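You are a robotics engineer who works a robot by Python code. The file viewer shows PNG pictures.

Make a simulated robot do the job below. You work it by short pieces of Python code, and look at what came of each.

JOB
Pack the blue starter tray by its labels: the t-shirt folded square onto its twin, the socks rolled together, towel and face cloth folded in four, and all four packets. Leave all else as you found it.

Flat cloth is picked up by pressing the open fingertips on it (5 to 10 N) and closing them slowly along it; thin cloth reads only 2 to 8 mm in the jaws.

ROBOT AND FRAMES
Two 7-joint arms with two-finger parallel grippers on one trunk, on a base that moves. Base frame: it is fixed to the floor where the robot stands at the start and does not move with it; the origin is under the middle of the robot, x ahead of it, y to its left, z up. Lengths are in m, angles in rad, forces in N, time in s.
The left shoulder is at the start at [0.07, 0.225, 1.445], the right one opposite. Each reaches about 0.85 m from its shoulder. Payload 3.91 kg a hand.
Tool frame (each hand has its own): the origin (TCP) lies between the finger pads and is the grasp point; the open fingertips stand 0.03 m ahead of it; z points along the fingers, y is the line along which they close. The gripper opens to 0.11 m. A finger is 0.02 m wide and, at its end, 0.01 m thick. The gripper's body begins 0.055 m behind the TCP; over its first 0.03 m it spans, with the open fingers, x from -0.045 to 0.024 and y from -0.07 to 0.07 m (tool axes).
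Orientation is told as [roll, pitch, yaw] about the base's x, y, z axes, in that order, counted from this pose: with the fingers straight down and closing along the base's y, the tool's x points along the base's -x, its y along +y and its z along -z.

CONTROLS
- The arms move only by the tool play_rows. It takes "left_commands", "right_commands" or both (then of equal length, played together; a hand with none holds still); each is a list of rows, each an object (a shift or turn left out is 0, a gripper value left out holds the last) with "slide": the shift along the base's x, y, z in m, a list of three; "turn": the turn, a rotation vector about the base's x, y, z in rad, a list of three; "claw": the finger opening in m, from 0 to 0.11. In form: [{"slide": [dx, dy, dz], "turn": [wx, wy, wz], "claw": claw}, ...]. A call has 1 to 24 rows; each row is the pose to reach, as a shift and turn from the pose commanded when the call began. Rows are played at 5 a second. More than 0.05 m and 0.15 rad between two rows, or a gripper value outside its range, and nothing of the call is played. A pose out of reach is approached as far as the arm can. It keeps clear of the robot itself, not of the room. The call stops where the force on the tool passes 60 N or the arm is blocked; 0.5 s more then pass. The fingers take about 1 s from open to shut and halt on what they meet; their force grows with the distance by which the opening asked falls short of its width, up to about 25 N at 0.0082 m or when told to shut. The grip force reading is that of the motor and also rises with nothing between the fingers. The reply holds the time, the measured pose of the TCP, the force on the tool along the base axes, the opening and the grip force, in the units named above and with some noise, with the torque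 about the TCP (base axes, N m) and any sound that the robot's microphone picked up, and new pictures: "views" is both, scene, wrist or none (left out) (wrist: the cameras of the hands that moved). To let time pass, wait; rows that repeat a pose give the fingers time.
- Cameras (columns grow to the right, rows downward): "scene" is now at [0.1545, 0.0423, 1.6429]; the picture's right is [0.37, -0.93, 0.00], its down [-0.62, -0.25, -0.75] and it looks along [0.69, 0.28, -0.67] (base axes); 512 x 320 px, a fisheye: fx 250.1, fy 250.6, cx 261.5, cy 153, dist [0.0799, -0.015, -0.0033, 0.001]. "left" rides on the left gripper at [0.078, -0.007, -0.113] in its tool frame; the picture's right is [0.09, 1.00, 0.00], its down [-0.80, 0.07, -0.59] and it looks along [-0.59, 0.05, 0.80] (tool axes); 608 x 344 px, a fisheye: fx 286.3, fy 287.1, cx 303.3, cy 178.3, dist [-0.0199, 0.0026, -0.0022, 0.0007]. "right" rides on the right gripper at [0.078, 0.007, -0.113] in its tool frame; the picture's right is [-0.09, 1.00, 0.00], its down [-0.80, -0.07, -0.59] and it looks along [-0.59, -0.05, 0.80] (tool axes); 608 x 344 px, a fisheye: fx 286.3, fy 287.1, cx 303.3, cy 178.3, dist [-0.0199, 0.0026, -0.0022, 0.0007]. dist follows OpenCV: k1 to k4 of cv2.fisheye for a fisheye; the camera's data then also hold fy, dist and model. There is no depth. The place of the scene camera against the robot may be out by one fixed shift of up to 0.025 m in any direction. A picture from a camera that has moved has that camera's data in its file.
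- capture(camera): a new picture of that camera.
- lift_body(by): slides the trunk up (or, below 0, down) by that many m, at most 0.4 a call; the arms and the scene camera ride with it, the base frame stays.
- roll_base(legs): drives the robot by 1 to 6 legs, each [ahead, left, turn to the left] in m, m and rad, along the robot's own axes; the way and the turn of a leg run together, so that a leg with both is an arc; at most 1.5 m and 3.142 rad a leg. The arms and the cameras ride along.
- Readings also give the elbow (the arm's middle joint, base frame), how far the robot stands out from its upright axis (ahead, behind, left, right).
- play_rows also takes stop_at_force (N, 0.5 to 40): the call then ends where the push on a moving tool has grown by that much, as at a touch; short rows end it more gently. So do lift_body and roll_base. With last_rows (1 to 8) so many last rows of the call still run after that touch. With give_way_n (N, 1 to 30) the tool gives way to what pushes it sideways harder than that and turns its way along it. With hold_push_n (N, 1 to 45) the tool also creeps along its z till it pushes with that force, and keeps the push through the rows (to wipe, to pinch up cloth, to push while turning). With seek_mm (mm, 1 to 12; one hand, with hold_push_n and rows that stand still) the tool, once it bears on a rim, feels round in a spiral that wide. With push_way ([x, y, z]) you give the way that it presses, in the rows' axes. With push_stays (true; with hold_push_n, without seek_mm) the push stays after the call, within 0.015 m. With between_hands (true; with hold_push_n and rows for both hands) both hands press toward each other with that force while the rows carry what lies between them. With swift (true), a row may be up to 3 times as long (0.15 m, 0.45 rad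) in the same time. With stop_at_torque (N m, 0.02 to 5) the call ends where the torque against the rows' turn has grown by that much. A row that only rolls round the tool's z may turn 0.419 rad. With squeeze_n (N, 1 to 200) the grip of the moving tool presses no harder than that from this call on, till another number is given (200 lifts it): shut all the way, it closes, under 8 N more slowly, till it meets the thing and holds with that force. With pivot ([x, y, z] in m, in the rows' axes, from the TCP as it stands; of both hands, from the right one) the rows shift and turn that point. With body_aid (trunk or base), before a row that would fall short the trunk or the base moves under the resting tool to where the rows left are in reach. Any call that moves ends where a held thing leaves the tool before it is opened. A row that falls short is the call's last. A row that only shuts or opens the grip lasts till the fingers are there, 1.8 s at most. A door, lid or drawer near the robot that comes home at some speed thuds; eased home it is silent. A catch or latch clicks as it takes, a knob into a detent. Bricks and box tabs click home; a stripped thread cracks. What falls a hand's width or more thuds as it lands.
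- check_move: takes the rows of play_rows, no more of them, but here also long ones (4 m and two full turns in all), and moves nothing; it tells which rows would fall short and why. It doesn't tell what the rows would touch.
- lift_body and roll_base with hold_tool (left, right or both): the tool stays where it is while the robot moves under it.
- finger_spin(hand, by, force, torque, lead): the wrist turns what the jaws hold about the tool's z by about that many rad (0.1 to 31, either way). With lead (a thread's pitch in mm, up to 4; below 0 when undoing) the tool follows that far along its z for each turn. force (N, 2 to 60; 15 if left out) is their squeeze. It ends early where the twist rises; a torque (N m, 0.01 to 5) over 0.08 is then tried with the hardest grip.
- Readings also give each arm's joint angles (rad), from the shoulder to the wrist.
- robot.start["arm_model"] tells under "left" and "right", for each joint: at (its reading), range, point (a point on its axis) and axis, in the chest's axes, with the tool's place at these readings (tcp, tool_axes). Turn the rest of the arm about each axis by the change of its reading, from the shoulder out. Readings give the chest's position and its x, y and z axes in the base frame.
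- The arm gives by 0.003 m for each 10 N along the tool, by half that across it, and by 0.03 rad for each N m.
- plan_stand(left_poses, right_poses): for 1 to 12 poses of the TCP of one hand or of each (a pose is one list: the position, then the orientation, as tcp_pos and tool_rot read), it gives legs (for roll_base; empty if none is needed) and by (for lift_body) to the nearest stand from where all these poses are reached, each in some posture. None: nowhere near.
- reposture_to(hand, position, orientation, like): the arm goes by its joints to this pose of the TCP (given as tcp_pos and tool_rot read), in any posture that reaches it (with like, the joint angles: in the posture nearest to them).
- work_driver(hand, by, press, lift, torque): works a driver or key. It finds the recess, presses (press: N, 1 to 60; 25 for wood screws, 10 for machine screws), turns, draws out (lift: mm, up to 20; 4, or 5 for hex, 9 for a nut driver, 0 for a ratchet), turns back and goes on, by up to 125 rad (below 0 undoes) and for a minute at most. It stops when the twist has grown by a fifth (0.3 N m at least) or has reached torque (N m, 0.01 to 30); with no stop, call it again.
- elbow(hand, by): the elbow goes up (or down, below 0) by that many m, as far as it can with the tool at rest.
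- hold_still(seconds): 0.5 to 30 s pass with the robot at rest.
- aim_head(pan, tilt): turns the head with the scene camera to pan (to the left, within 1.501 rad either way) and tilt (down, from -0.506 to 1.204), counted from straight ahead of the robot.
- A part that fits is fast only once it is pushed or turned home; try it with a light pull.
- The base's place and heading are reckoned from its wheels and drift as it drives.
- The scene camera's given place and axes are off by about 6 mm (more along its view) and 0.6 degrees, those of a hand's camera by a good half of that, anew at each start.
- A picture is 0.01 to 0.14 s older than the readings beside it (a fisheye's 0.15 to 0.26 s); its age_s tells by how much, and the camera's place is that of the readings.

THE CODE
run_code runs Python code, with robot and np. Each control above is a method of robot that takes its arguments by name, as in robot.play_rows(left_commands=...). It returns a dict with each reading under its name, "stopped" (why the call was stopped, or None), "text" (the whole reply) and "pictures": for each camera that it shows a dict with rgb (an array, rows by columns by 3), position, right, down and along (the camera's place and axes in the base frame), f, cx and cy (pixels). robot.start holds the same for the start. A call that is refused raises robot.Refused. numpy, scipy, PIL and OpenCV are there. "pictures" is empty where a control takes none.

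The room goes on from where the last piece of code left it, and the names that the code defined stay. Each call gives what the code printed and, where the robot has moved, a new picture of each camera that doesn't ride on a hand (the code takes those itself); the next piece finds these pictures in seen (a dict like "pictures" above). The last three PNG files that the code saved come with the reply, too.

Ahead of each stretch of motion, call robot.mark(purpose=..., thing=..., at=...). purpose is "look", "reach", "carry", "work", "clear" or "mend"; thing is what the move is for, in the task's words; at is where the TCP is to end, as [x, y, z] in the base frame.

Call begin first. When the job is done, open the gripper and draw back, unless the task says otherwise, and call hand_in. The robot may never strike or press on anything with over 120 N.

Request:
begin()

```text
The code runs in /workdir/runs/start0.
clock: 0.0
left_tcp_pos: [0.448, 0.4199, 0.9996]
left_tool_rot: [-0.002, 0.002, 0.0]
left_contact_force: [0.0, 0.0, 0.0]
left_ft_torque: [0.0, 0.0, 0.0]
left_width: 0.11
left_grip_force: 0.0
left_joint angles: [0.131, 0.066, 0.475, 1.593, -0.009, -1.738, -0.471]
left_elbow: [0.126, 0.254, 1.151]
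right_tcp_pos: [0.4437, -0.0026, 1.03]
right_tool_rot: [0.0, 0.0, 0.0]
right_contact_force: [0.0, 0.0, 0.0]
right_ft_torque: [0.0, 0.0, 0.0]
right_width: 0.11
right_grip_force: 0.1
right_joint angles: [0.175, -0.084, -0.562, 1.623, 0.093, -1.812, 0.475]
right_elbow: [0.138, -0.189, 1.154]
trunk travel left (down, up): [-0.94, 0.0]
robot x, y, heading: [0.0003, -0.0021, -0.0]
stands out: [0.5, 0.26, 0.49, 0.28]
chest position: [0.0046, 0.0019, 1.4448]
chest axes: [[1.0, 0.0, -0.0032], [0.0, 1.0, -0.0013], [0.0032, 0.0013, 1.0]]
head pan, tilt: [0.384, 0.724]
at 0 s; pictures: scene
```

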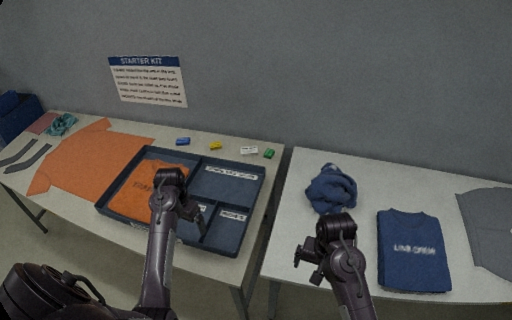

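```python
import json, os
from PIL import Image
s=robot.start
for k,v in s.items():
    if k!='pictures': print(k, v if k!='text' else '')
p=s['pictures']['scene']
print({k:v for k,v in p.items() if k!='rgb'})
Image.fromarray(p['rgb']).resize((1536,960),Image.LANCZOS).save('s0.png')
print([m for m in dir(robot) if not m.startswith('_')])
```

```text
stopped None
text 
clock 0.0
left_tcp_pos [0.448, 0.4199, 0.9996]
left_tool_rot [-0.002, 0.002, 0.0]
left_contact_force [0.0, 0.0, 0.0]
left_ft_torque [0.0, 0.0, 0.0]
left_width 0.11
left_grip_force 0.0
left_joint angles [0.131, 0.066, 0.475, 1.593, -0.009, -1.738, -0.471]
left_elbow [0.126, 0.254, 1.151]
right_tcp_pos [0.4437, -0.0026, 1.03]
right_tool_rot [0.0, 0.0, 0.0]
right_contact_force [0.0, 0.0, 0.0]
right_ft_torque [0.0, 0.0, 0.0]
right_width 0.11
right_grip_force 0.1
right_joint angles [0.175, -0.084, -0.562, 1.623, 0.093, -1.812, 0.475]
right_elbow [0.138, -0.189, 1.154]
trunk travel left (down, up) [-0.94, 0.0]
robot x, y, heading [0.0003, -0.0021, -0.0]
stands out [0.5, 0.26, 0.49, 0.28]
chest position [0.0046, 0.0019, 1.4448]
chest axes [[1.0, 0.0, -0.0032], [0.0, 1.0, -0.0013], [0.0032, 0.0013, 1.0]]
head pan, tilt [0.384, 0.724]
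arm_model {'left': {'at': [0.13038, 0.06562, 0.47543, 1.59349, -0.00925, -1.73835, -0.47037], 'range': [[-1.15192, 2.96706], [-0.40143, 2.56563], [-2.56563, 2.56563], [0.03491, 2.51327], [-1.46608, 1.46608], [-2.00713, 2.00713], [-3.00197, 3.00197]], 'point': [[0.0654, 0.1531, 0.0006], [0.0654, 0.2231, 0.0007], [0.0773, 0.2291, -0.0883], [0.1228, 0.2523, -0.293], [0.3749, 0.3835, -0.2639], [0.4408, 0.4169, -0.2511], [0.441, 0.417, -0.3061]], 'axis': [[0.0, -1.0, -0.0013], [0.9911, -0.0002, 0.1331], [-0.1328, -0.0669, 0.9889], [0.4613, -0.8872, 0.0019], [-0.1527, -0.0773, 0.9852], [0.4532, -0.8914, 0.0003], [-0.0041, -0.0017, 1.0]], 'slides': [False, False, False, False, False, False, False], 'tcp': [0.4416, 0.4173, -0.4411], 'tool_axes': [[-1.0, 0.0, -0.0041], [0.0, 1.0, 0.0017], [0.0041, 0.0017, -1.0]]}, 'right': {'at': [0.17401, -0.08325, -0.56112, 1.62246, 0.09303, -1.81218, 0.47543], 'range': [[-1.15192, 2.96706], [-0.40143, 2.56563], [-2.56563, 2.56563], [0.03491, 2.51327], [-1.46608, 1.46608], [-2.00713, 2.00713], [-3.00197, 3.00197]], 'point': [[0.0654, -0.1569, 0.0002], [0.0654, -0.2269, 0.0001], [0.0812, -0.2193, -0.0882], [0.1346, -0.191, -0.2903], [0.3714, -0.0391, -0.2402], [0.436, -0.0058, -0.2218], [0.4363, -0.0057, -0.2768]], 'axis': [[0.0, -1.0, -0.0013], [-0.9843, 0.0002, -0.1763], [0.1757, 0.0845, -0.9808], [0.5362, -0.8438, 0.0234], [0.218, 0.1117, -0.9695], [0.4581, -0.8889, 0.0006], [0.0057, 0.0022, -1.0]], 'slides': [False, False, False, False, False, False, False], 'tcp': [0.4371, -0.0054, -0.4118], 'tool_axes': [[-1.0, -0.0004, -0.0057], [-0.0005, 1.0, 0.0022], [0.0057, 0.0022, -1.0]]}}
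{'position': array([0.1545, 0.0423, 1.6429]), 'right': array([ 0.3749, -0.9271,  0.    ]), 'down': array([-0.617 , -0.2496, -0.7464]), 'along': array([ 0.6919,  0.2798, -0.6655]), 'f': 250.1, 'cx': 261.5, 'cy': 153.0, 'fy': 250.6, 'dist': array([ 0.0799, -0.015 , -0.0033,  0.001 ]), 'model': 'fisheye', 'age_s': 0.199}
['Refused', 'start']
at 0 s; pictures: s0.png
```

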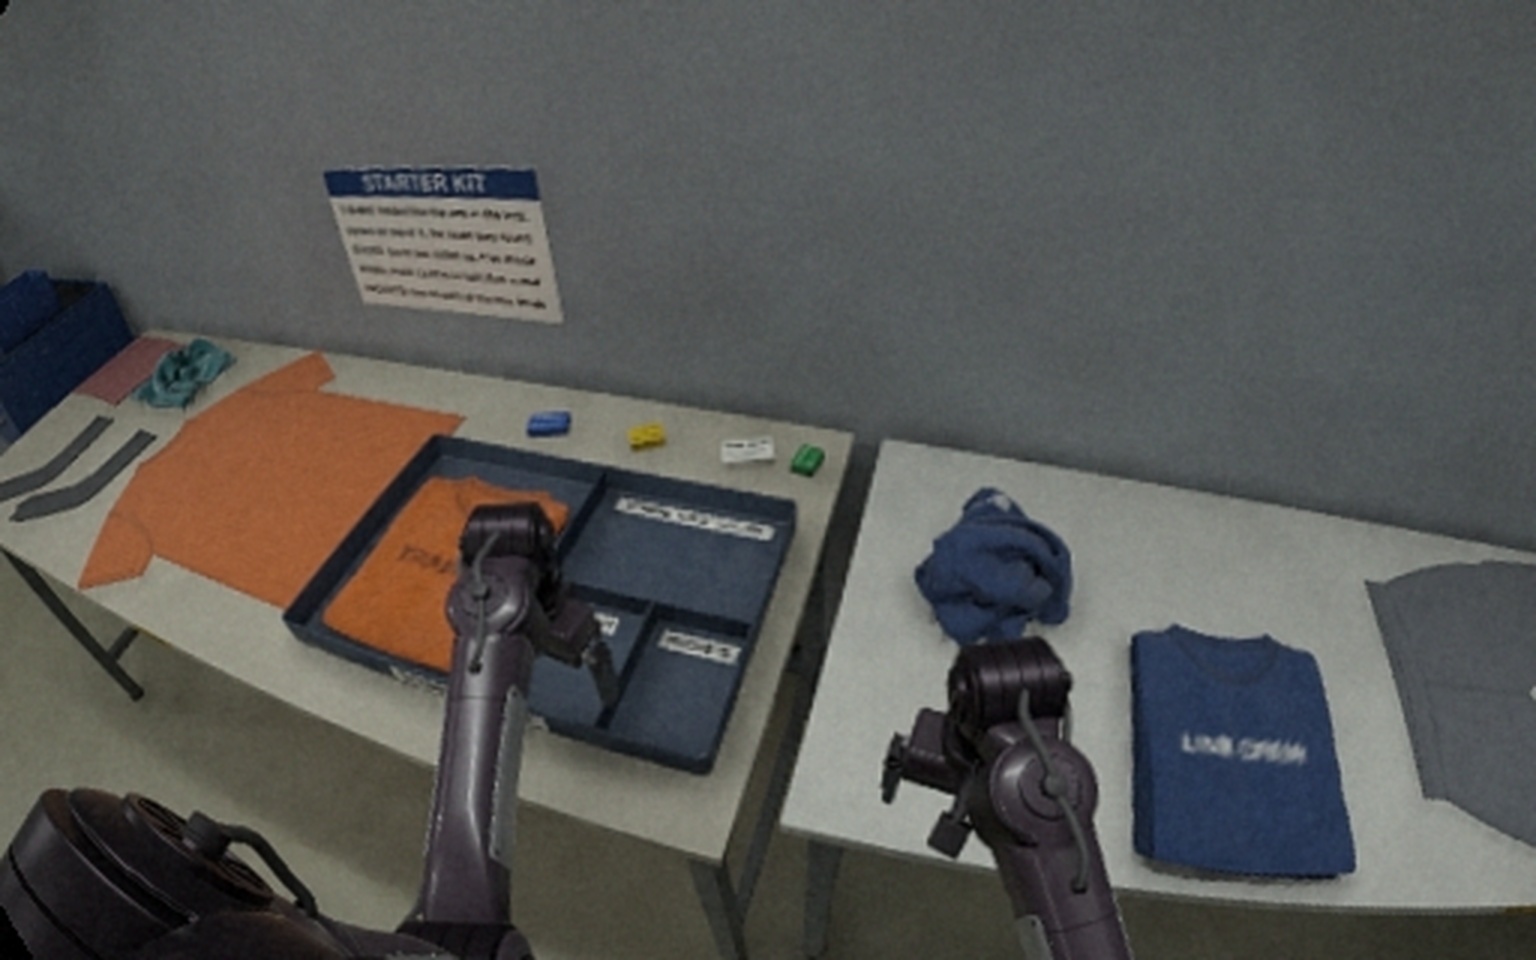

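```python
import cv2
from scipy.spatial.transform import Rotation as Rot
def ray(p,uv):
    uv=np.array(uv,float).reshape(-1,1,2)
    K=np.array([[p['f'],0,p['cx']],[0,p.get('fy',p['f']),p['cy']],[0,0,1]])
    n=cv2.fisheye.undistortPoints(uv,K,np.array(p['dist'],float)).reshape(-1,2)
    d=n[:,0:1]*np.array(p['right'])+n[:,1:2]*np.array(p['down'])+np.array(p['along'])
    return d/np.linalg.norm(d,axis=1,keepdims=True)
def hit(p,uv,z):
    d=ray(p,uv); o=np.array(p['position'])
    t=(z-o[2])/d[:,2]
    return o+d*t[:,None]
def proj(p,P):
    P=np.array(P,float).reshape(-1,3)-np.array(p['position'])
    x=P@np.array(p['right']); y=P@np.array(p['down']); z=P@np.array(p['along'])
    r=np.hypot(x,y); th=np.arctan2(r,z); k=p['dist']
    td=th*(1+k[0]*th**2+k[1]*th**4+k[2]*th**6+k[3]*th**8)
    s=td/np.maximum(r,1e-9)
    return np.stack([p['f']*x*s+p['cx'],p.get('fy',p['f'])*y*s+p['cy']],1)
def tri(obs):
    A=np.zeros((3,3));b=np.zeros(3)
    for p,uv in obs:
        d=ray(p,uv)[0];M=np.eye(3)-np.outer(d,d);A+=M;b+=M@np.array(p['position'])
    X=np.linalg.solve(A,b)
    return X,[np.round(proj(p,X)[0]-np.array(uv),1) for p,uv in obs]
def save(p,name,sc=3,crop=None):
    im=Image.fromarray(p['rgb'])
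    if crop: im=im.crop(crop)
    im.resize((int(im.width*sc),int(im.height*sc)),Image.LANCZOS).save(name)
def cap(c):
    r=robot.capture(camera=c); return r['pictures'][c]
def capavg(c,n=6):
    ps=[cap(c) for i in range(n)]
    p=dict(ps[-1]); p['rgb']=np.mean([q['rgb'].astype(float) for q in ps],0).round().astype(np.uint8); return p
def ortho(p,x0,x1,y0,y1,z,res=0.001,name=None,grid=0.1):
    # image up = +x, image left = +y
    xs=np.arange(x1,x0,-res); ys=np.arange(y1,y0,-res)
    Y,X=np.meshgrid(ys,xs)
    uv=proj(p,np.stack([X.ravel(),Y.ravel(),np.full(X.size,z)],1)).astype(np.float32)
    im=cv2.remap(p['rgb'],uv[:,0].reshape(X.shape),uv[:,1].reshape(X.shape),cv2.INTER_CUBIC)
    raw=im.copy()
    if grid:
        ov=im.copy()
        for x in np.arange(np.ceil(x0/grid)*grid,x1,grid):
            r=int(round((x1-x)/res)); cv2.line(ov,(0,r),(im.shape[1],r),(255,255,0),1); cv2.putText(im,'%.2f'%x,(2,r-2),0,0.45,(255,255,0),1)
        for y in np.arange(np.ceil(y0/grid)*grid,y1,grid):
            c=int(round((y1-y)/res)); cv2.line(ov,(c,0),(c,im.shape[0]),(255,255,0),1); cv2.putText(im,'%.2f'%y,(c+2,12),0,0.45,(255,255,0),1)
        im=cv2.addWeighted(im,0.75,ov,0.25,0)
    if name: Image.fromarray(im).save(name)
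    return raw
S0=capavg('scene'); L0=capavg('left'); R0=capavg('right')
save(L0,'l0.png',2); save(R0,'r0.png',2); save(S0,'s0.png',6,(0,40,300,300))
print({k:v for k,v in L0.items() if k!='rgb'})
```

```text
{'position': array([0.371 , 0.4139, 1.1129]), 'right': array([-8.990e-02,  9.959e-01, -8.000e-04]), 'down': array([0.8028, 0.0729, 0.5918]), 'along': array([ 0.5895,  0.0525, -0.8061]), 'f': 286.3, 'cx': 303.3, 'cy': 178.3, 'fy': 287.1, 'dist': array([-0.0199,  0.0026, -0.0022,  0.0007]), 'model': 'fisheye', 'age_s': 0.2}
at 0 s; pictures: l0.png, r0.png, s0.png
```

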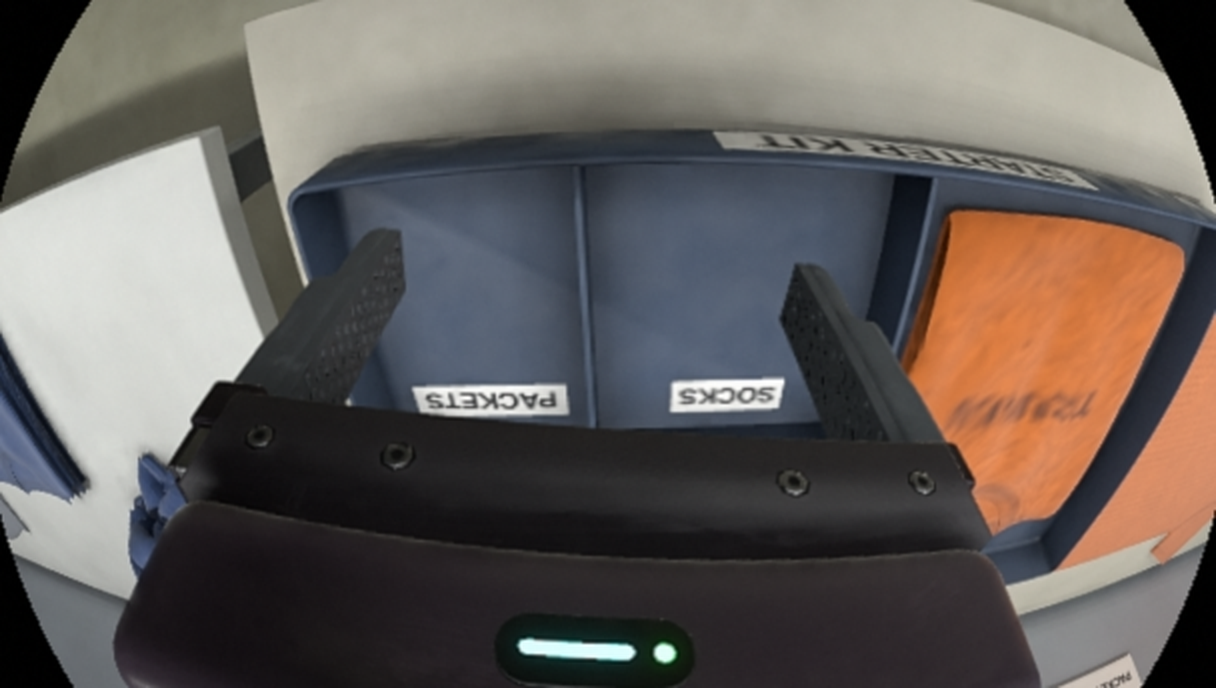

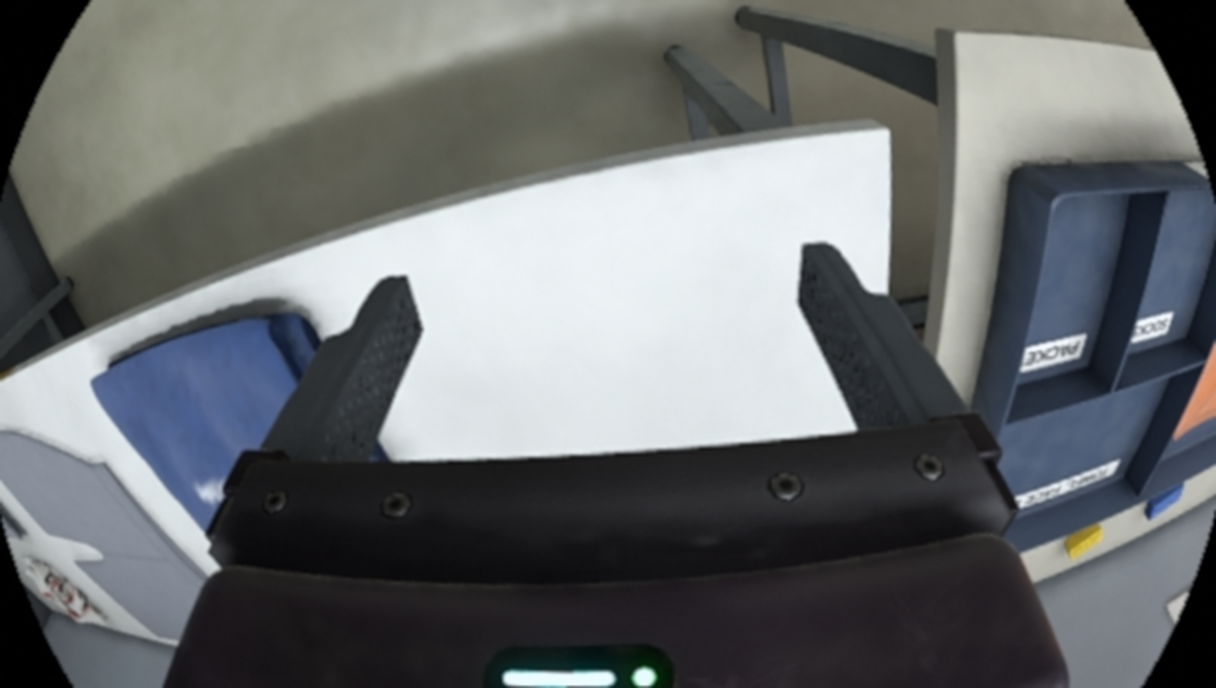

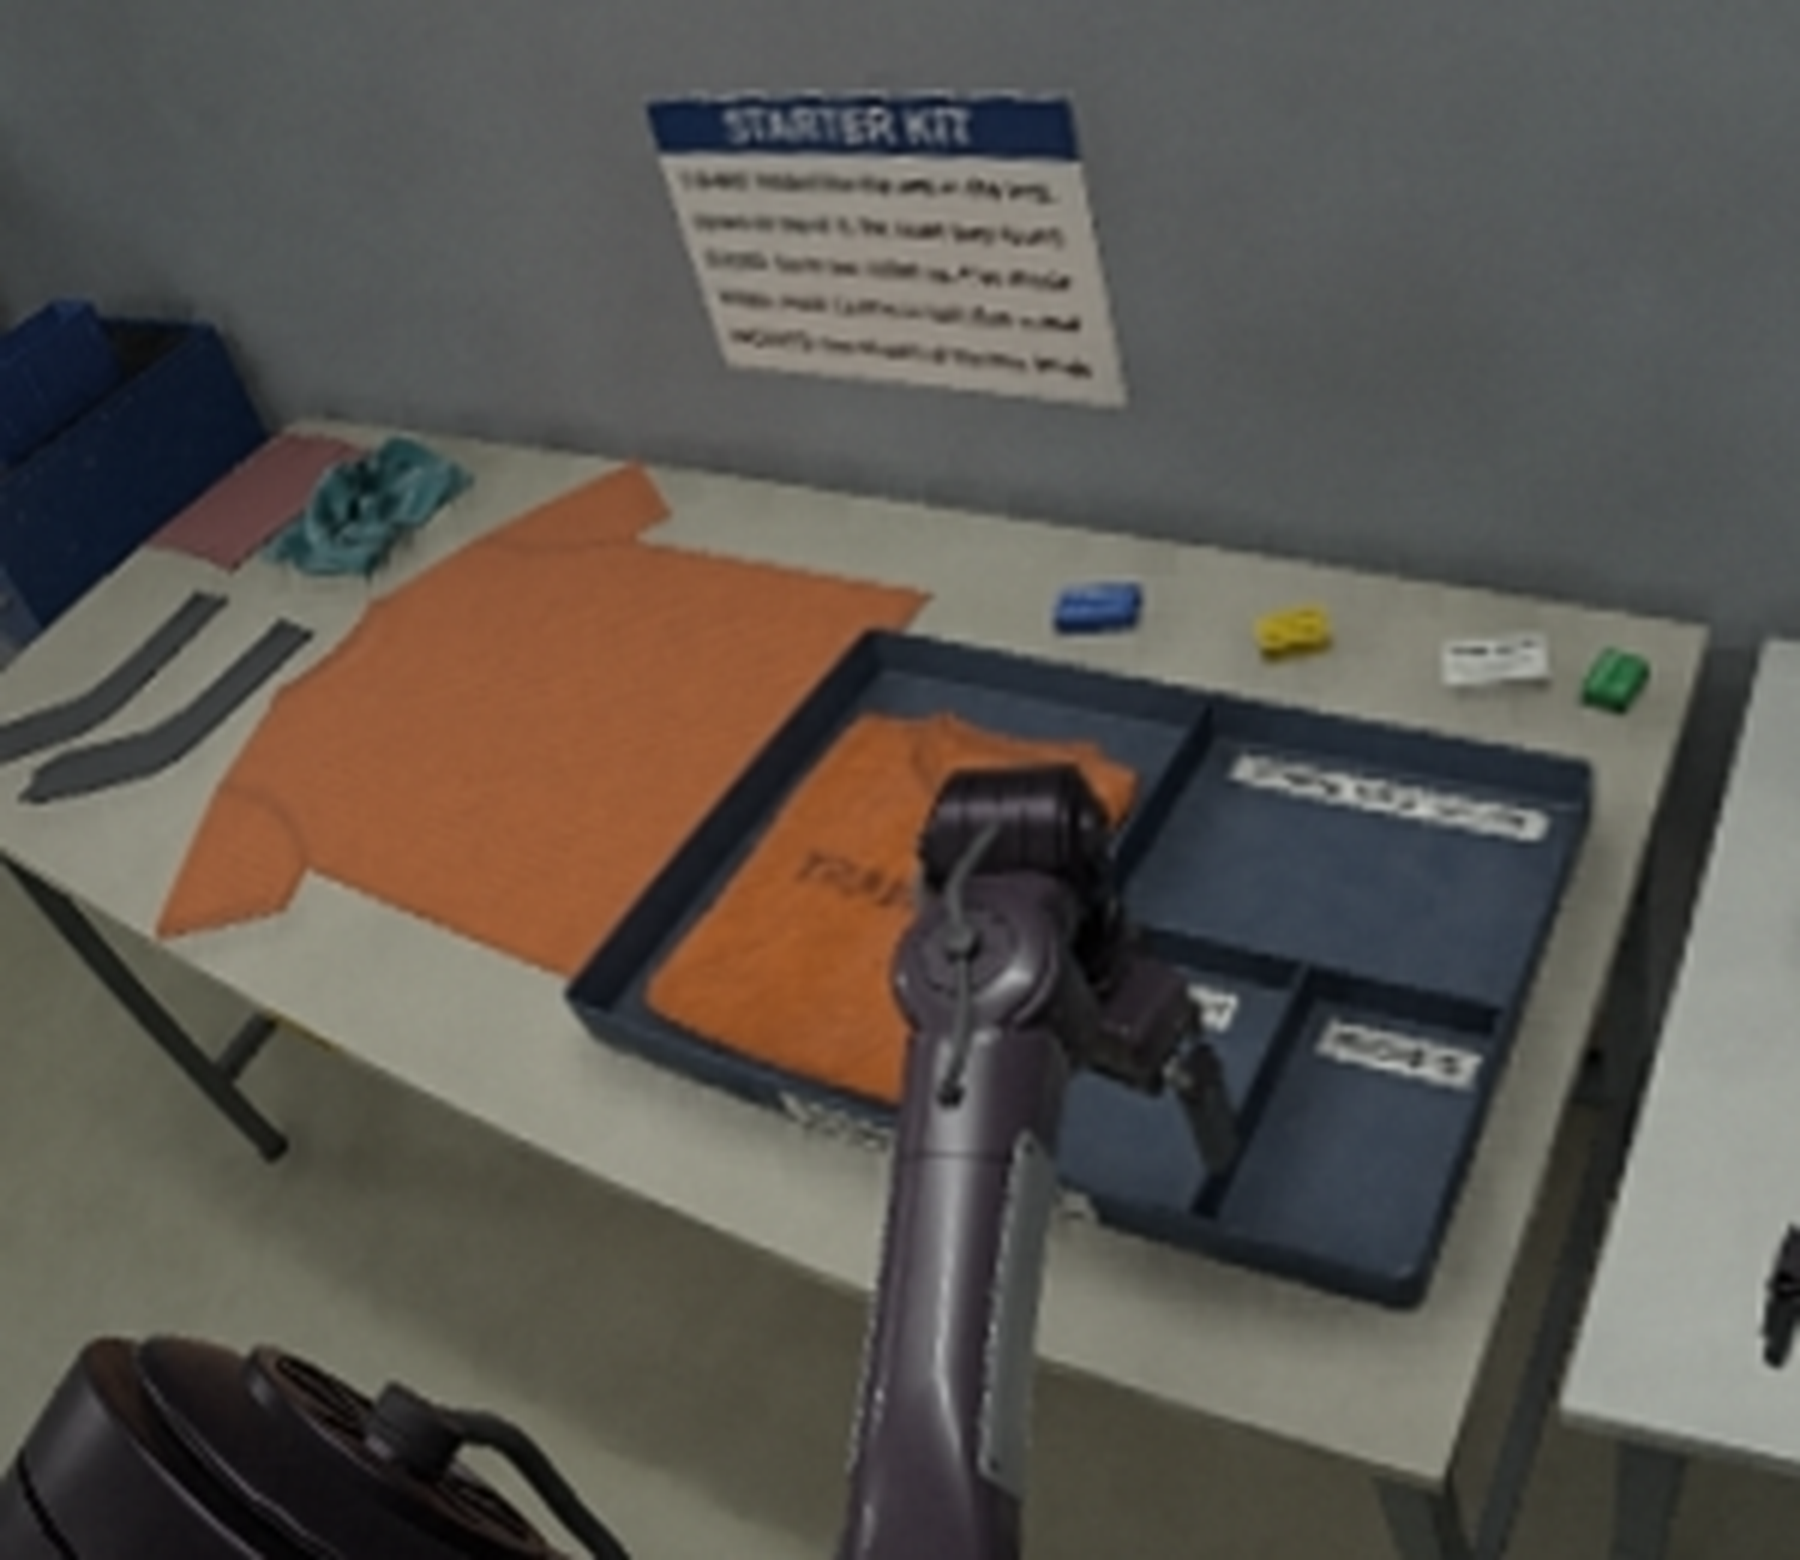

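```python
print(tri([(S0,(240.5,287)),(L0,(122,12)),(R0,(476,15.5))]))
print(tri([(L0,(122,12)),(R0,(476,15.5))]))
# white table corner
print(tri([(S0,(260,275)),(L0,(99.5,67.5)),(R0,(444,64))]))
print(tri([(L0,(99.5,67.5)),(R0,(444,64))]))
# PACKETS label corners
print(tri([(L0,(283.5,192)),(R0,(542,167))]))
print(tri([(S0,(221.5,209.5)),(L0,(284,207)),(R0,(543,179))]))
```

```text
(array([0.37830874, 0.2101925 , 0.81905906]), [array([-1.1,  0.2]), array([-1.3,  1.6]), array([-1.5, -0. ])])
(array([0.37736581, 0.2123878 , 0.81931351]), [array([0. , 0.5]), array([ 0. , -0.5])])
(array([0.4432711 , 0.16732784, 0.81915138]), [array([-0.8, -0.2]), array([-0.7,  1.8]), array([-1.7, -1.6])])
(array([0.44288098, 0.16931122, 0.81996071]), [array([0. , 1.6]), array([-0. , -1.6])])
(array([0.60667478, 0.40912416, 0.82671908]), [array([-0.1,  1.4]), array([-0.1, -1. ])])
(array([0.62443706, 0.40787679, 0.83732996]), [array([-1.4, -0.4]), array([-2.6,  2. ]), array([-1.6, -1.4])])
at 0 s; pictures: none, as the robot has not moved
```

```python
ZT=0.82
S0=capavg('scene',12)
ortho(S0,0.2,1.4,0.0,2.3,ZT,0.0015,'o0.png')
def persp(p,uv,fov,name,W=1200,H=900,up=(0,0,1)):
    d=ray(p,uv)[0]; r=np.cross(d,up); r/=np.linalg.norm(r); dn=np.cross(d,r)
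    f=W/2/np.tan(fov/2); X,Y=np.meshgrid((np.arange(W)-W/2)/f,(np.arange(H)-H/2)/f)
    P=np.array(p['position'])+d+X.reshape(-1,1)*r+Y.reshape(-1,1)*dn
    q=proj(p,P).astype(np.float32)
    im=cv2.remap(p['rgb'],q[:,0].reshape(H,W),q[:,1].reshape(H,W),cv2.INTER_LANCZOS4)
    Image.fromarray(im).save(name); return im
persp(S0,(148,82),0.42,'w0.png');
```

```text
at 0 s; pictures: o0.png, w0.png
```

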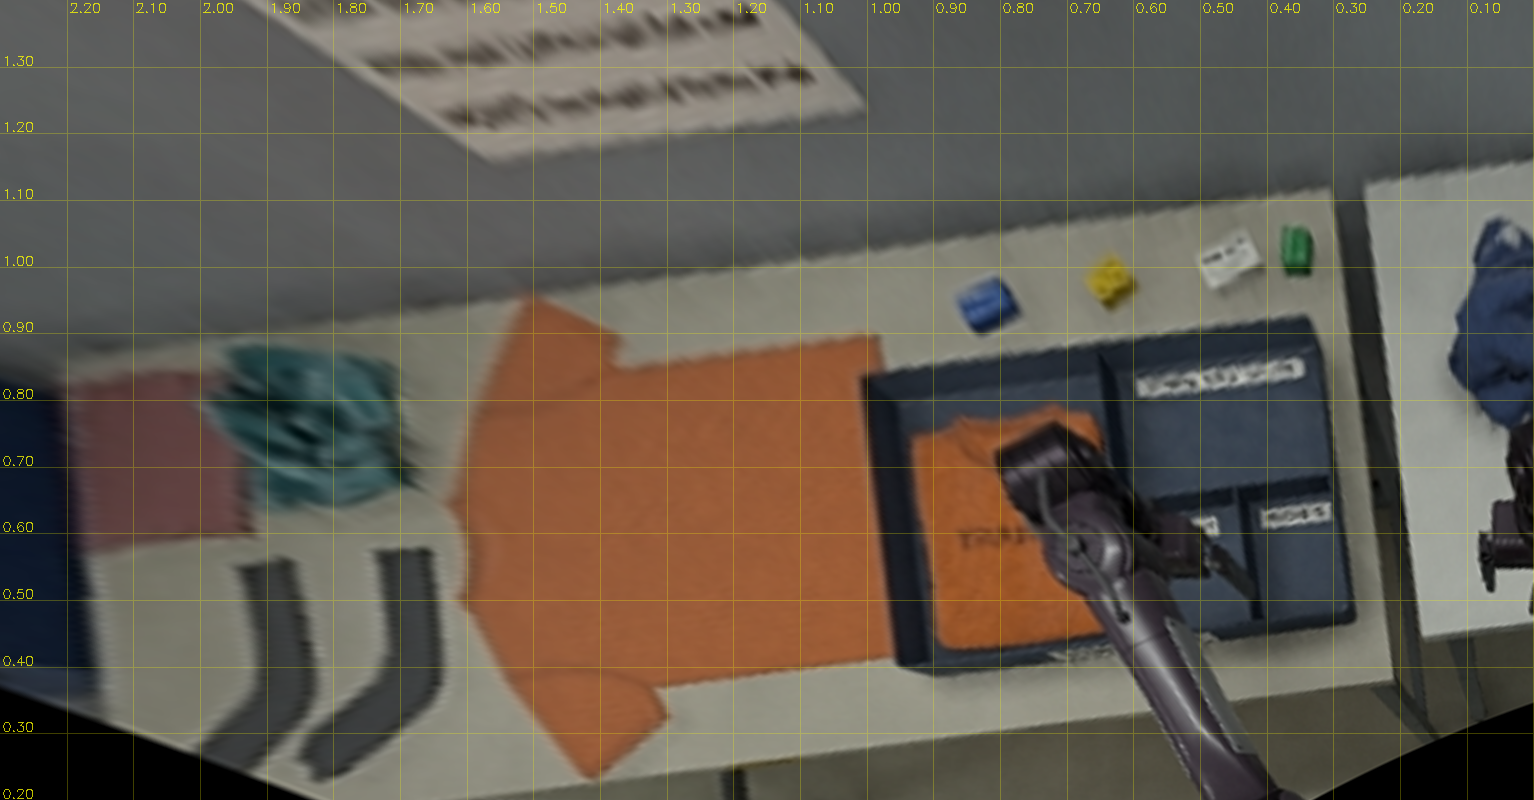

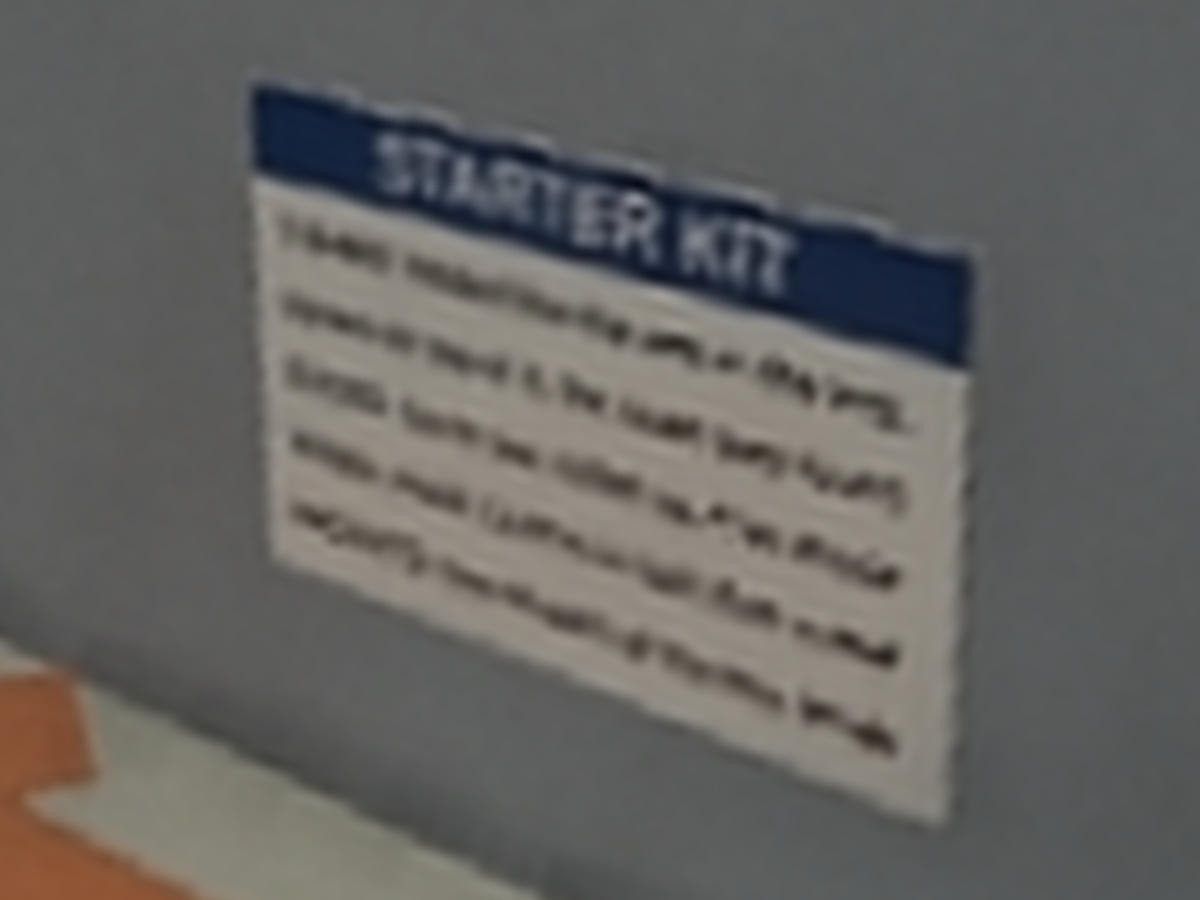

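```python
robot.mark(purpose="look",thing="floor along the table",at=[0.448,0.42,1.0])
r=robot.aim_head(pan=1.25,tilt=0.7)
print(r['text'])
S1=capavg('scene',8); save(S1,'s1.png',3)
```

```text
clock: 1.6
left_tcp_pos: [0.4479, 0.42, 0.9995]
left_tool_rot: [-0.002, 0.004, 0.0]
left_contact_force: [-0.9, 0.0, -0.6]
left_ft_torque: [0.0, -0.08, -0.13]
left_width: 0.11
left_grip_force: 0.1
left_joint angles: [0.131, 0.066, 0.476, 1.592, -0.009, -1.74, -0.471]
left_elbow: [0.127, 0.254, 1.151]
right_tcp_pos: [0.4435, -0.0025, 1.0297]
right_tool_rot: [-0.002, 0.002, 0.0]
right_contact_force: [-0.1, -0.8, 0.8]
right_ft_torque: [0.11, 0.05, 0.01]
right_width: 0.11
right_grip_force: 0.0
right_joint angles: [0.175, -0.084, -0.562, 1.621, 0.093, -1.813, 0.476]
right_elbow: [0.138, -0.189, 1.154]
trunk travel left (down, up): [-0.94, 0.0]
robot x, y, heading: [0.0003, -0.0021, -0.0]
stands out: [0.5, 0.26, 0.49, 0.28]
chest position: [0.0046, 0.002, 1.4448]
chest axes: [[1.0, 0.0, -0.0032], [0.0, 1.0, -0.0014], [0.0032, 0.0014, 1.0]]
head pan, tilt: [1.248, 0.698]
at 2 s; pictures: scene, s1.png
```

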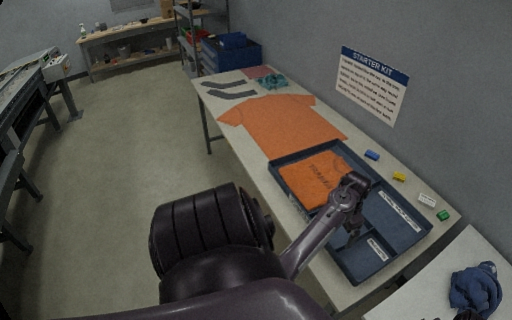

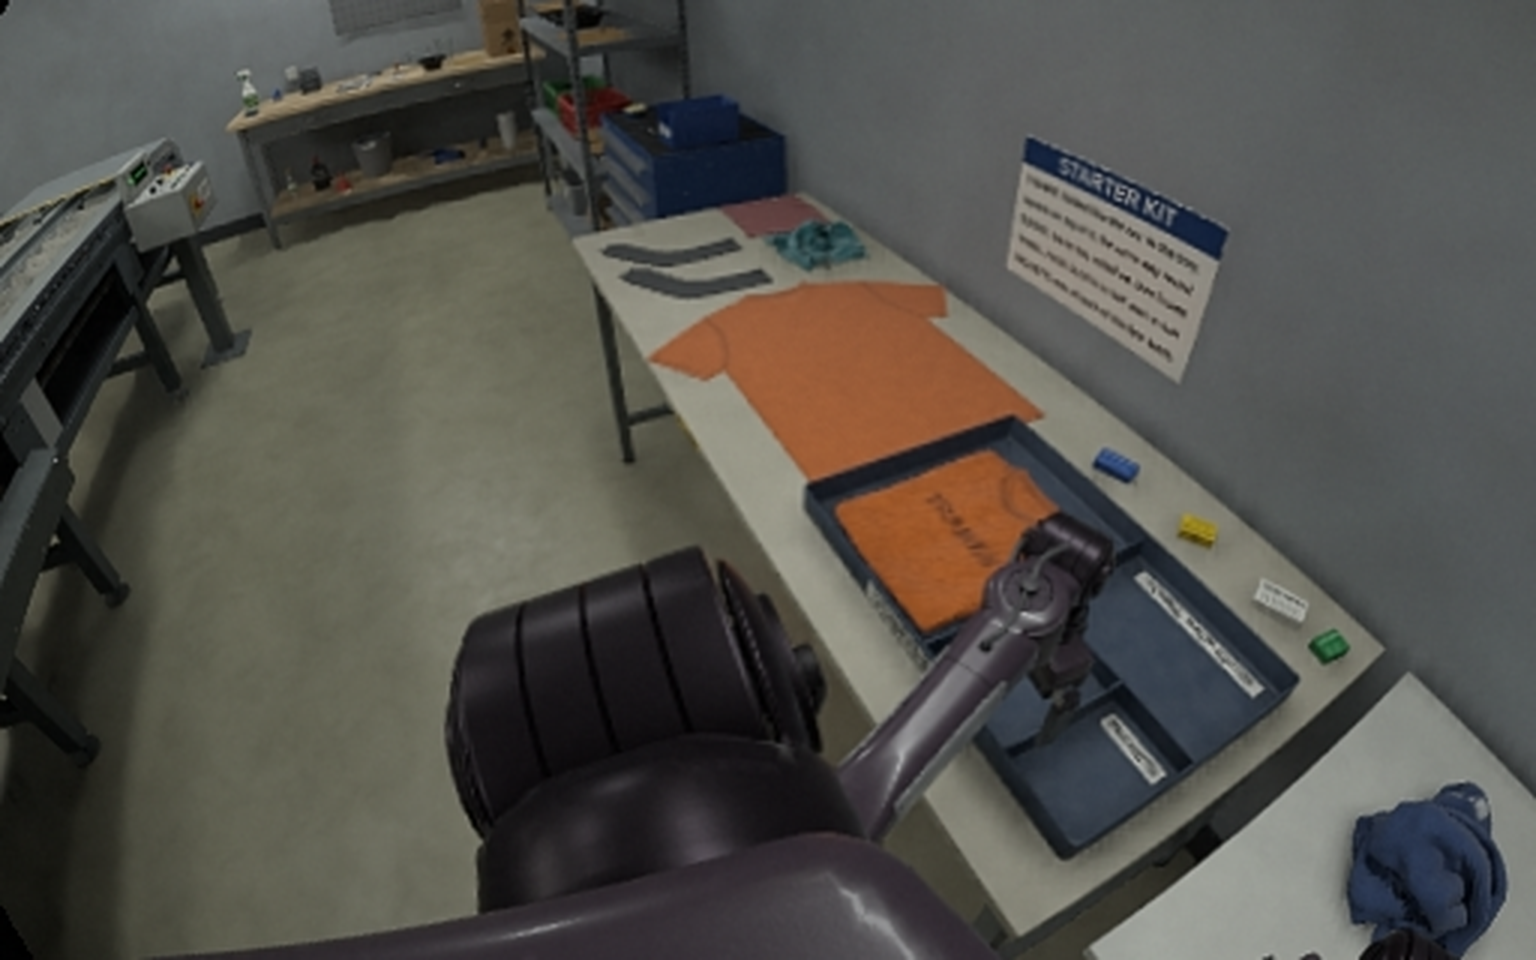

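```python
for uv in [(573/3,238/3),(803/3,194/3),(1386/3,649/3),(1010/3,940/3)]:
    print(hit(S1,uv,ZT))
AM=robot.start['arm_model']
def fk(hand,q,full=False):
    m=AM[hand]; R=np.eye(3); t=np.zeros(3); pts=[]
    for i in range(7):
        a=np.array(m['axis'][i]); a=a/np.linalg.norm(a); p=np.array(m['point'][i])
        pts.append(R@p+t)
        Ri=Rot.from_rotvec(a*(q[i]-m['at'][i])).as_matrix()
        t=R@(p-Ri@p)+t; R=R@Ri
    P=R@np.array(m['tcp'])+t; A=R@np.array(m['tool_axes']).T
    return (P,A,np.array(pts)) if full else (P,A)
from scipy.optimize import least_squares
R_DOWN=np.diag([-1.,1,-1])
def ik(hand,P,A,q0=None,tries=1):
    m=AM[hand]; rg=np.array(m['range']); best=None
    for k in range(tries):
        q=np.array(m['at']) if (q0 is None) else np.array(q0)
        if k: q=rg[:,0]+np.random.rand(7)*(rg[:,1]-rg[:,0])
        q=np.clip(q,rg[:,0]+0.031,rg[:,1]-0.031); qq=q.copy()
        def f(q):
            p,a=fk(hand,q); return np.r_[p-P,0.3*Rot.from_matrix(a@A.T).as_rotvec(),0.0005*(q-qq)]
        s=least_squares(f,q,bounds=(rg[:,0]+0.03,rg[:,1]-0.03),max_nfev=40)
        e=np.linalg.norm(s.fun[:6])
        if best is None or e<best[1]: best=(s.x,e)
        if e<0.001: break
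    return best
for dz in (0.6,0.5,0.4,0.3):
    for tilt in (0,0.3,0.6,0.9):
        A=Rot.from_rotvec([0,-tilt,0]).as_matrix()@R_DOWN
        x=0.3;q=None;last=None
        while x<1:
            qq,e=ik('left',np.array([x,0.22,-dz]),A,q)
            if e<0.002: last=x;q=qq
            elif last: break
            x+=0.02
        print(dz,tilt,last, None if q is None else np.round(fk('left',q,True)[2][3],2))
```

```text
[[0.13959717 2.13526534 0.82      ]]
[[0.85542147 2.22227996 0.82      ]]
[[1.12974366 0.31063098 0.82      ]]
[[0.37443278 0.21789627 0.82      ]]
0.6 0 0.5800000000000002 [ 0.28  0.22 -0.21]
0.6 0.3 0.6200000000000002 [ 0.26  0.21 -0.23]
0.6 0.6 0.6600000000000003 [ 0.27  0.21 -0.22]
0.6 0.9 0.6600000000000003 [ 0.24  0.21 -0.24]
0.5 0 0.6400000000000002 [ 0.3   0.22 -0.18]
0.5 0.3 0.7000000000000003 [ 0.32  0.22 -0.15]
0.5 0.6 0.7200000000000003 [ 0.28  0.21 -0.21]
0.5 0.9 0.7400000000000003 [ 0.27  0.21 -0.22]
0.4 0 0.6800000000000003 [ 0.32  0.22 -0.15]
0.4 0.3 0.7400000000000003 [ 0.33  0.22 -0.14]
0.4 0.6 0.7800000000000004 [ 0.32  0.21 -0.15]
0.4 0.9 0.8000000000000004 [ 0.31  0.21 -0.18]
0.3 0 0.7000000000000003 [ 0.34  0.22 -0.12]
0.3 0.3 0.7600000000000003 [ 0.35  0.2  -0.1 ]
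0.3 0.6 0.8200000000000004 [ 0.36  0.22 -0.06]
0.3 0.9 0.8400000000000004 [ 0.33  0.21 -0.13]
at 2 s; pictures: none, as the robot has not moved
```

```python
robot.mark(purpose="look",thing="table edge and t-shirt",at=[0.448,0.42,1.0])
r=robot.aim_head(pan=0.0,tilt=1.1)
S2=capavg('scene',8); save(S2,'s2.png',3); print({k:v for k,v in S2.items() if k!='rgb'})
```

```text
{'position': array([0.1322, 0.0021, 1.6081]), 'right': array([-9.0e-04, -1.0e+00,  1.3e-03]), 'down': array([-8.926e-01,  2.000e-04, -4.509e-01]), 'along': array([ 0.4509, -0.0016, -0.8926]), 'f': 250.1, 'cx': 261.5, 'cy': 153.0, 'fy': 250.6, 'dist': array([ 0.0799, -0.015 , -0.0033,  0.001 ]), 'model': 'fisheye', 'age_s': 0.175}
at 3 s; pictures: scene, s2.png
```

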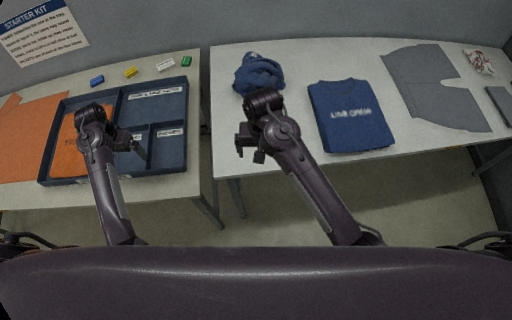

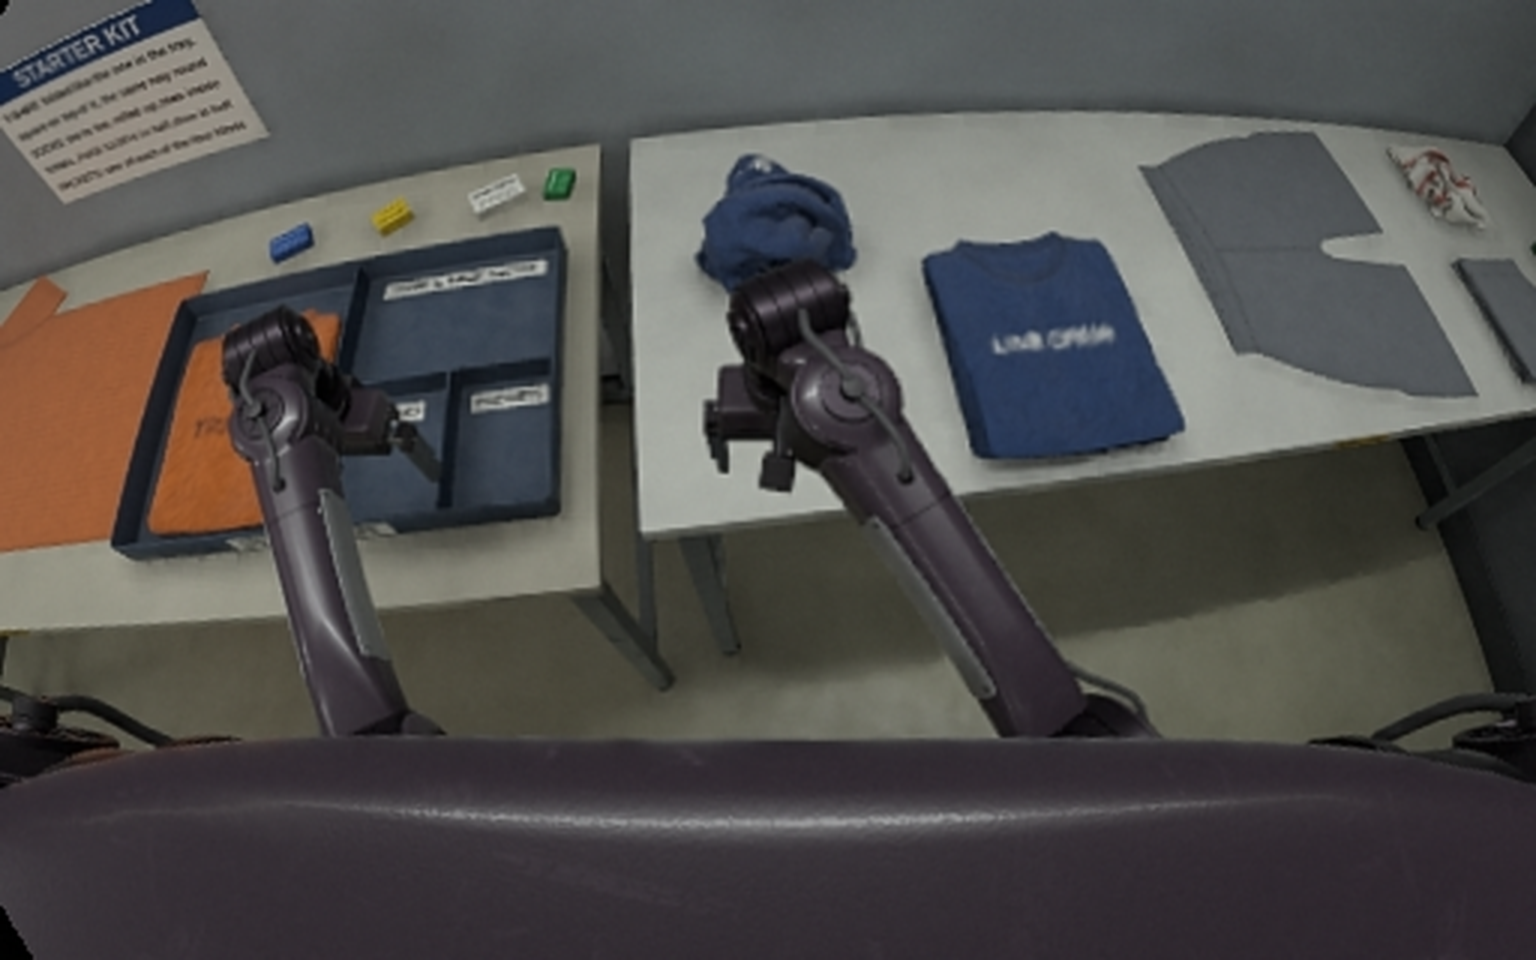

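```python
persp(S2,(42,35),0.5,'w0.png',up=(0,0,1))
robot.mark(purpose="reach",thing="t-shirt",at=[0.43,1.68,1.0])
r=robot.roll_base(legs=[[0,0.2,0.127],[0.175,0.99,0]])
print(r['text'])
S3=capavg('scene',8); save(S3,'s3.png',3)
```

```text
clock: 10.6
left_tcp_pos: [0.4258, 1.6754, 0.9991]
left_tool_rot: [-0.004, 0.003, 0.12]
left_contact_force: [-2.4, 0.0, -0.6]
left_ft_torque: [-0.02, -0.35, -0.15]
left_width: 0.11
left_grip_force: 0.1
left_joint angles: [0.129, 0.065, 0.473, 1.595, -0.009, -1.74, -0.469]
left_elbow: [0.126, 1.471, 1.151]
right_tcp_pos: [0.4725, 1.2553, 1.0297]
right_tool_rot: [-0.002, 0.002, 0.12]
right_contact_force: [-1.2, -0.4, -0.4]
right_ft_torque: [0.03, -0.08, 0.11]
right_width: 0.11
right_grip_force: 0.1
right_joint angles: [0.173, -0.082, -0.559, 1.623, 0.093, -1.813, 0.473]
right_elbow: [0.191, 1.033, 1.154]
trunk travel left (down, up): [-0.94, 0.0]
robot x, y, heading: [0.0319, 1.2053, 0.124]
stands out: [0.5, 0.26, 0.49, 0.28]
chest position: [0.0359, 1.2087, 1.4448]
chest axes: [[0.9928, 0.1198, -0.0037], [-0.1198, 0.9928, -0.0025], [0.0034, 0.0029, 1.0]]
head pan, tilt: [-0.002, 1.1]
at 11 s; pictures: scene, w0.png, s3.png
```

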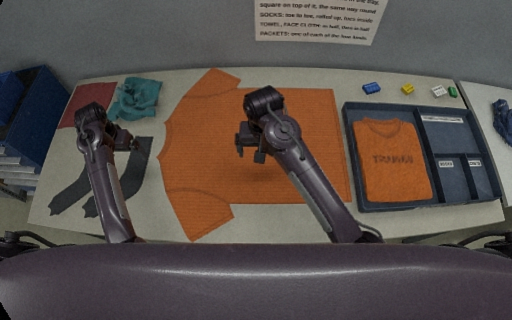

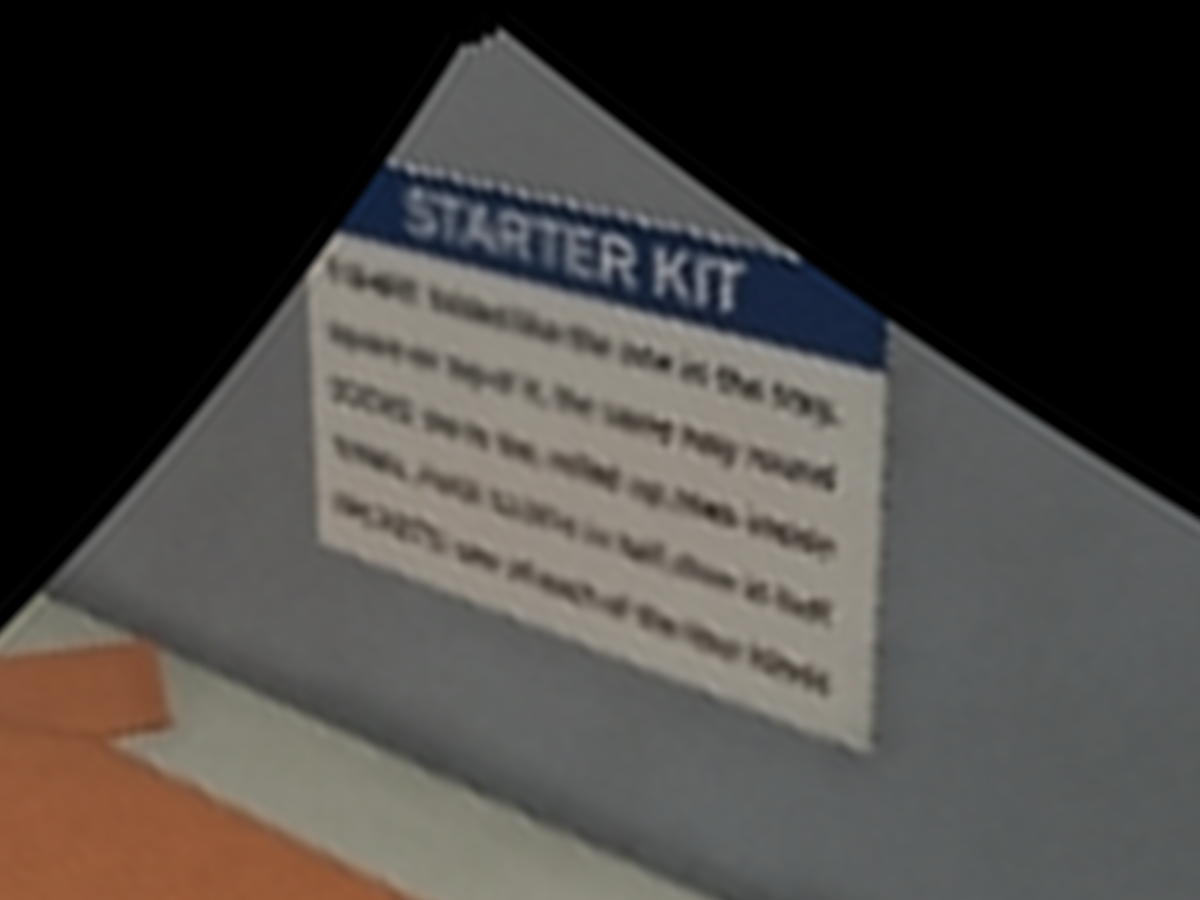

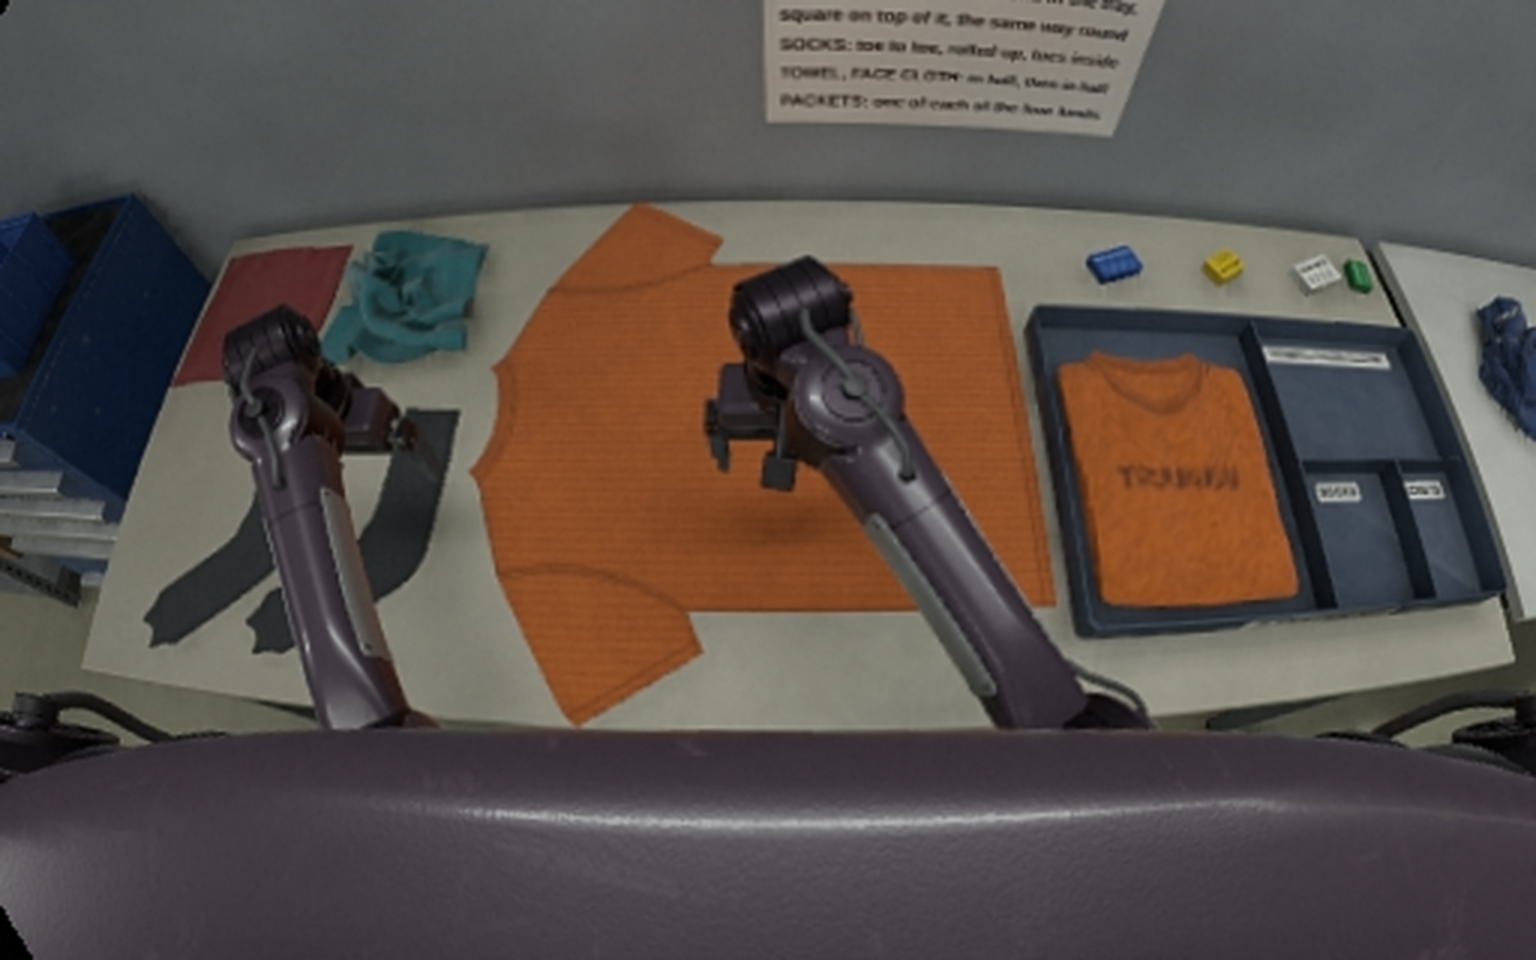

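```python
TH=0.124
def setTH(t):
    global TH,RT
    TH=t; RT=Rot.from_rotvec([0,0,TH]).as_matrix()
setTH(0.124)
def T2B(P): return np.array(P,float)@RT.T
def B2T(P): return np.array(P,float)@RT
def toT(p):
    q=dict(p)
    for k in ('position','right','down','along'): q[k]=B2T(p[k])
    return q
L3=capavg('left'); R3=capavg('right')
ortho(toT(S3),0.35,1.2,0.1,2.2,ZT,0.0012,'o0.png')
save(L3,'l0.png',2); save(R3,'r0.png',2)
print(B2T([0.0319,1.2053,0]))
```

```text
[0.18072955 1.19210005 0.        ]
at 11 s; pictures: o0.png, l0.png, r0.png
```

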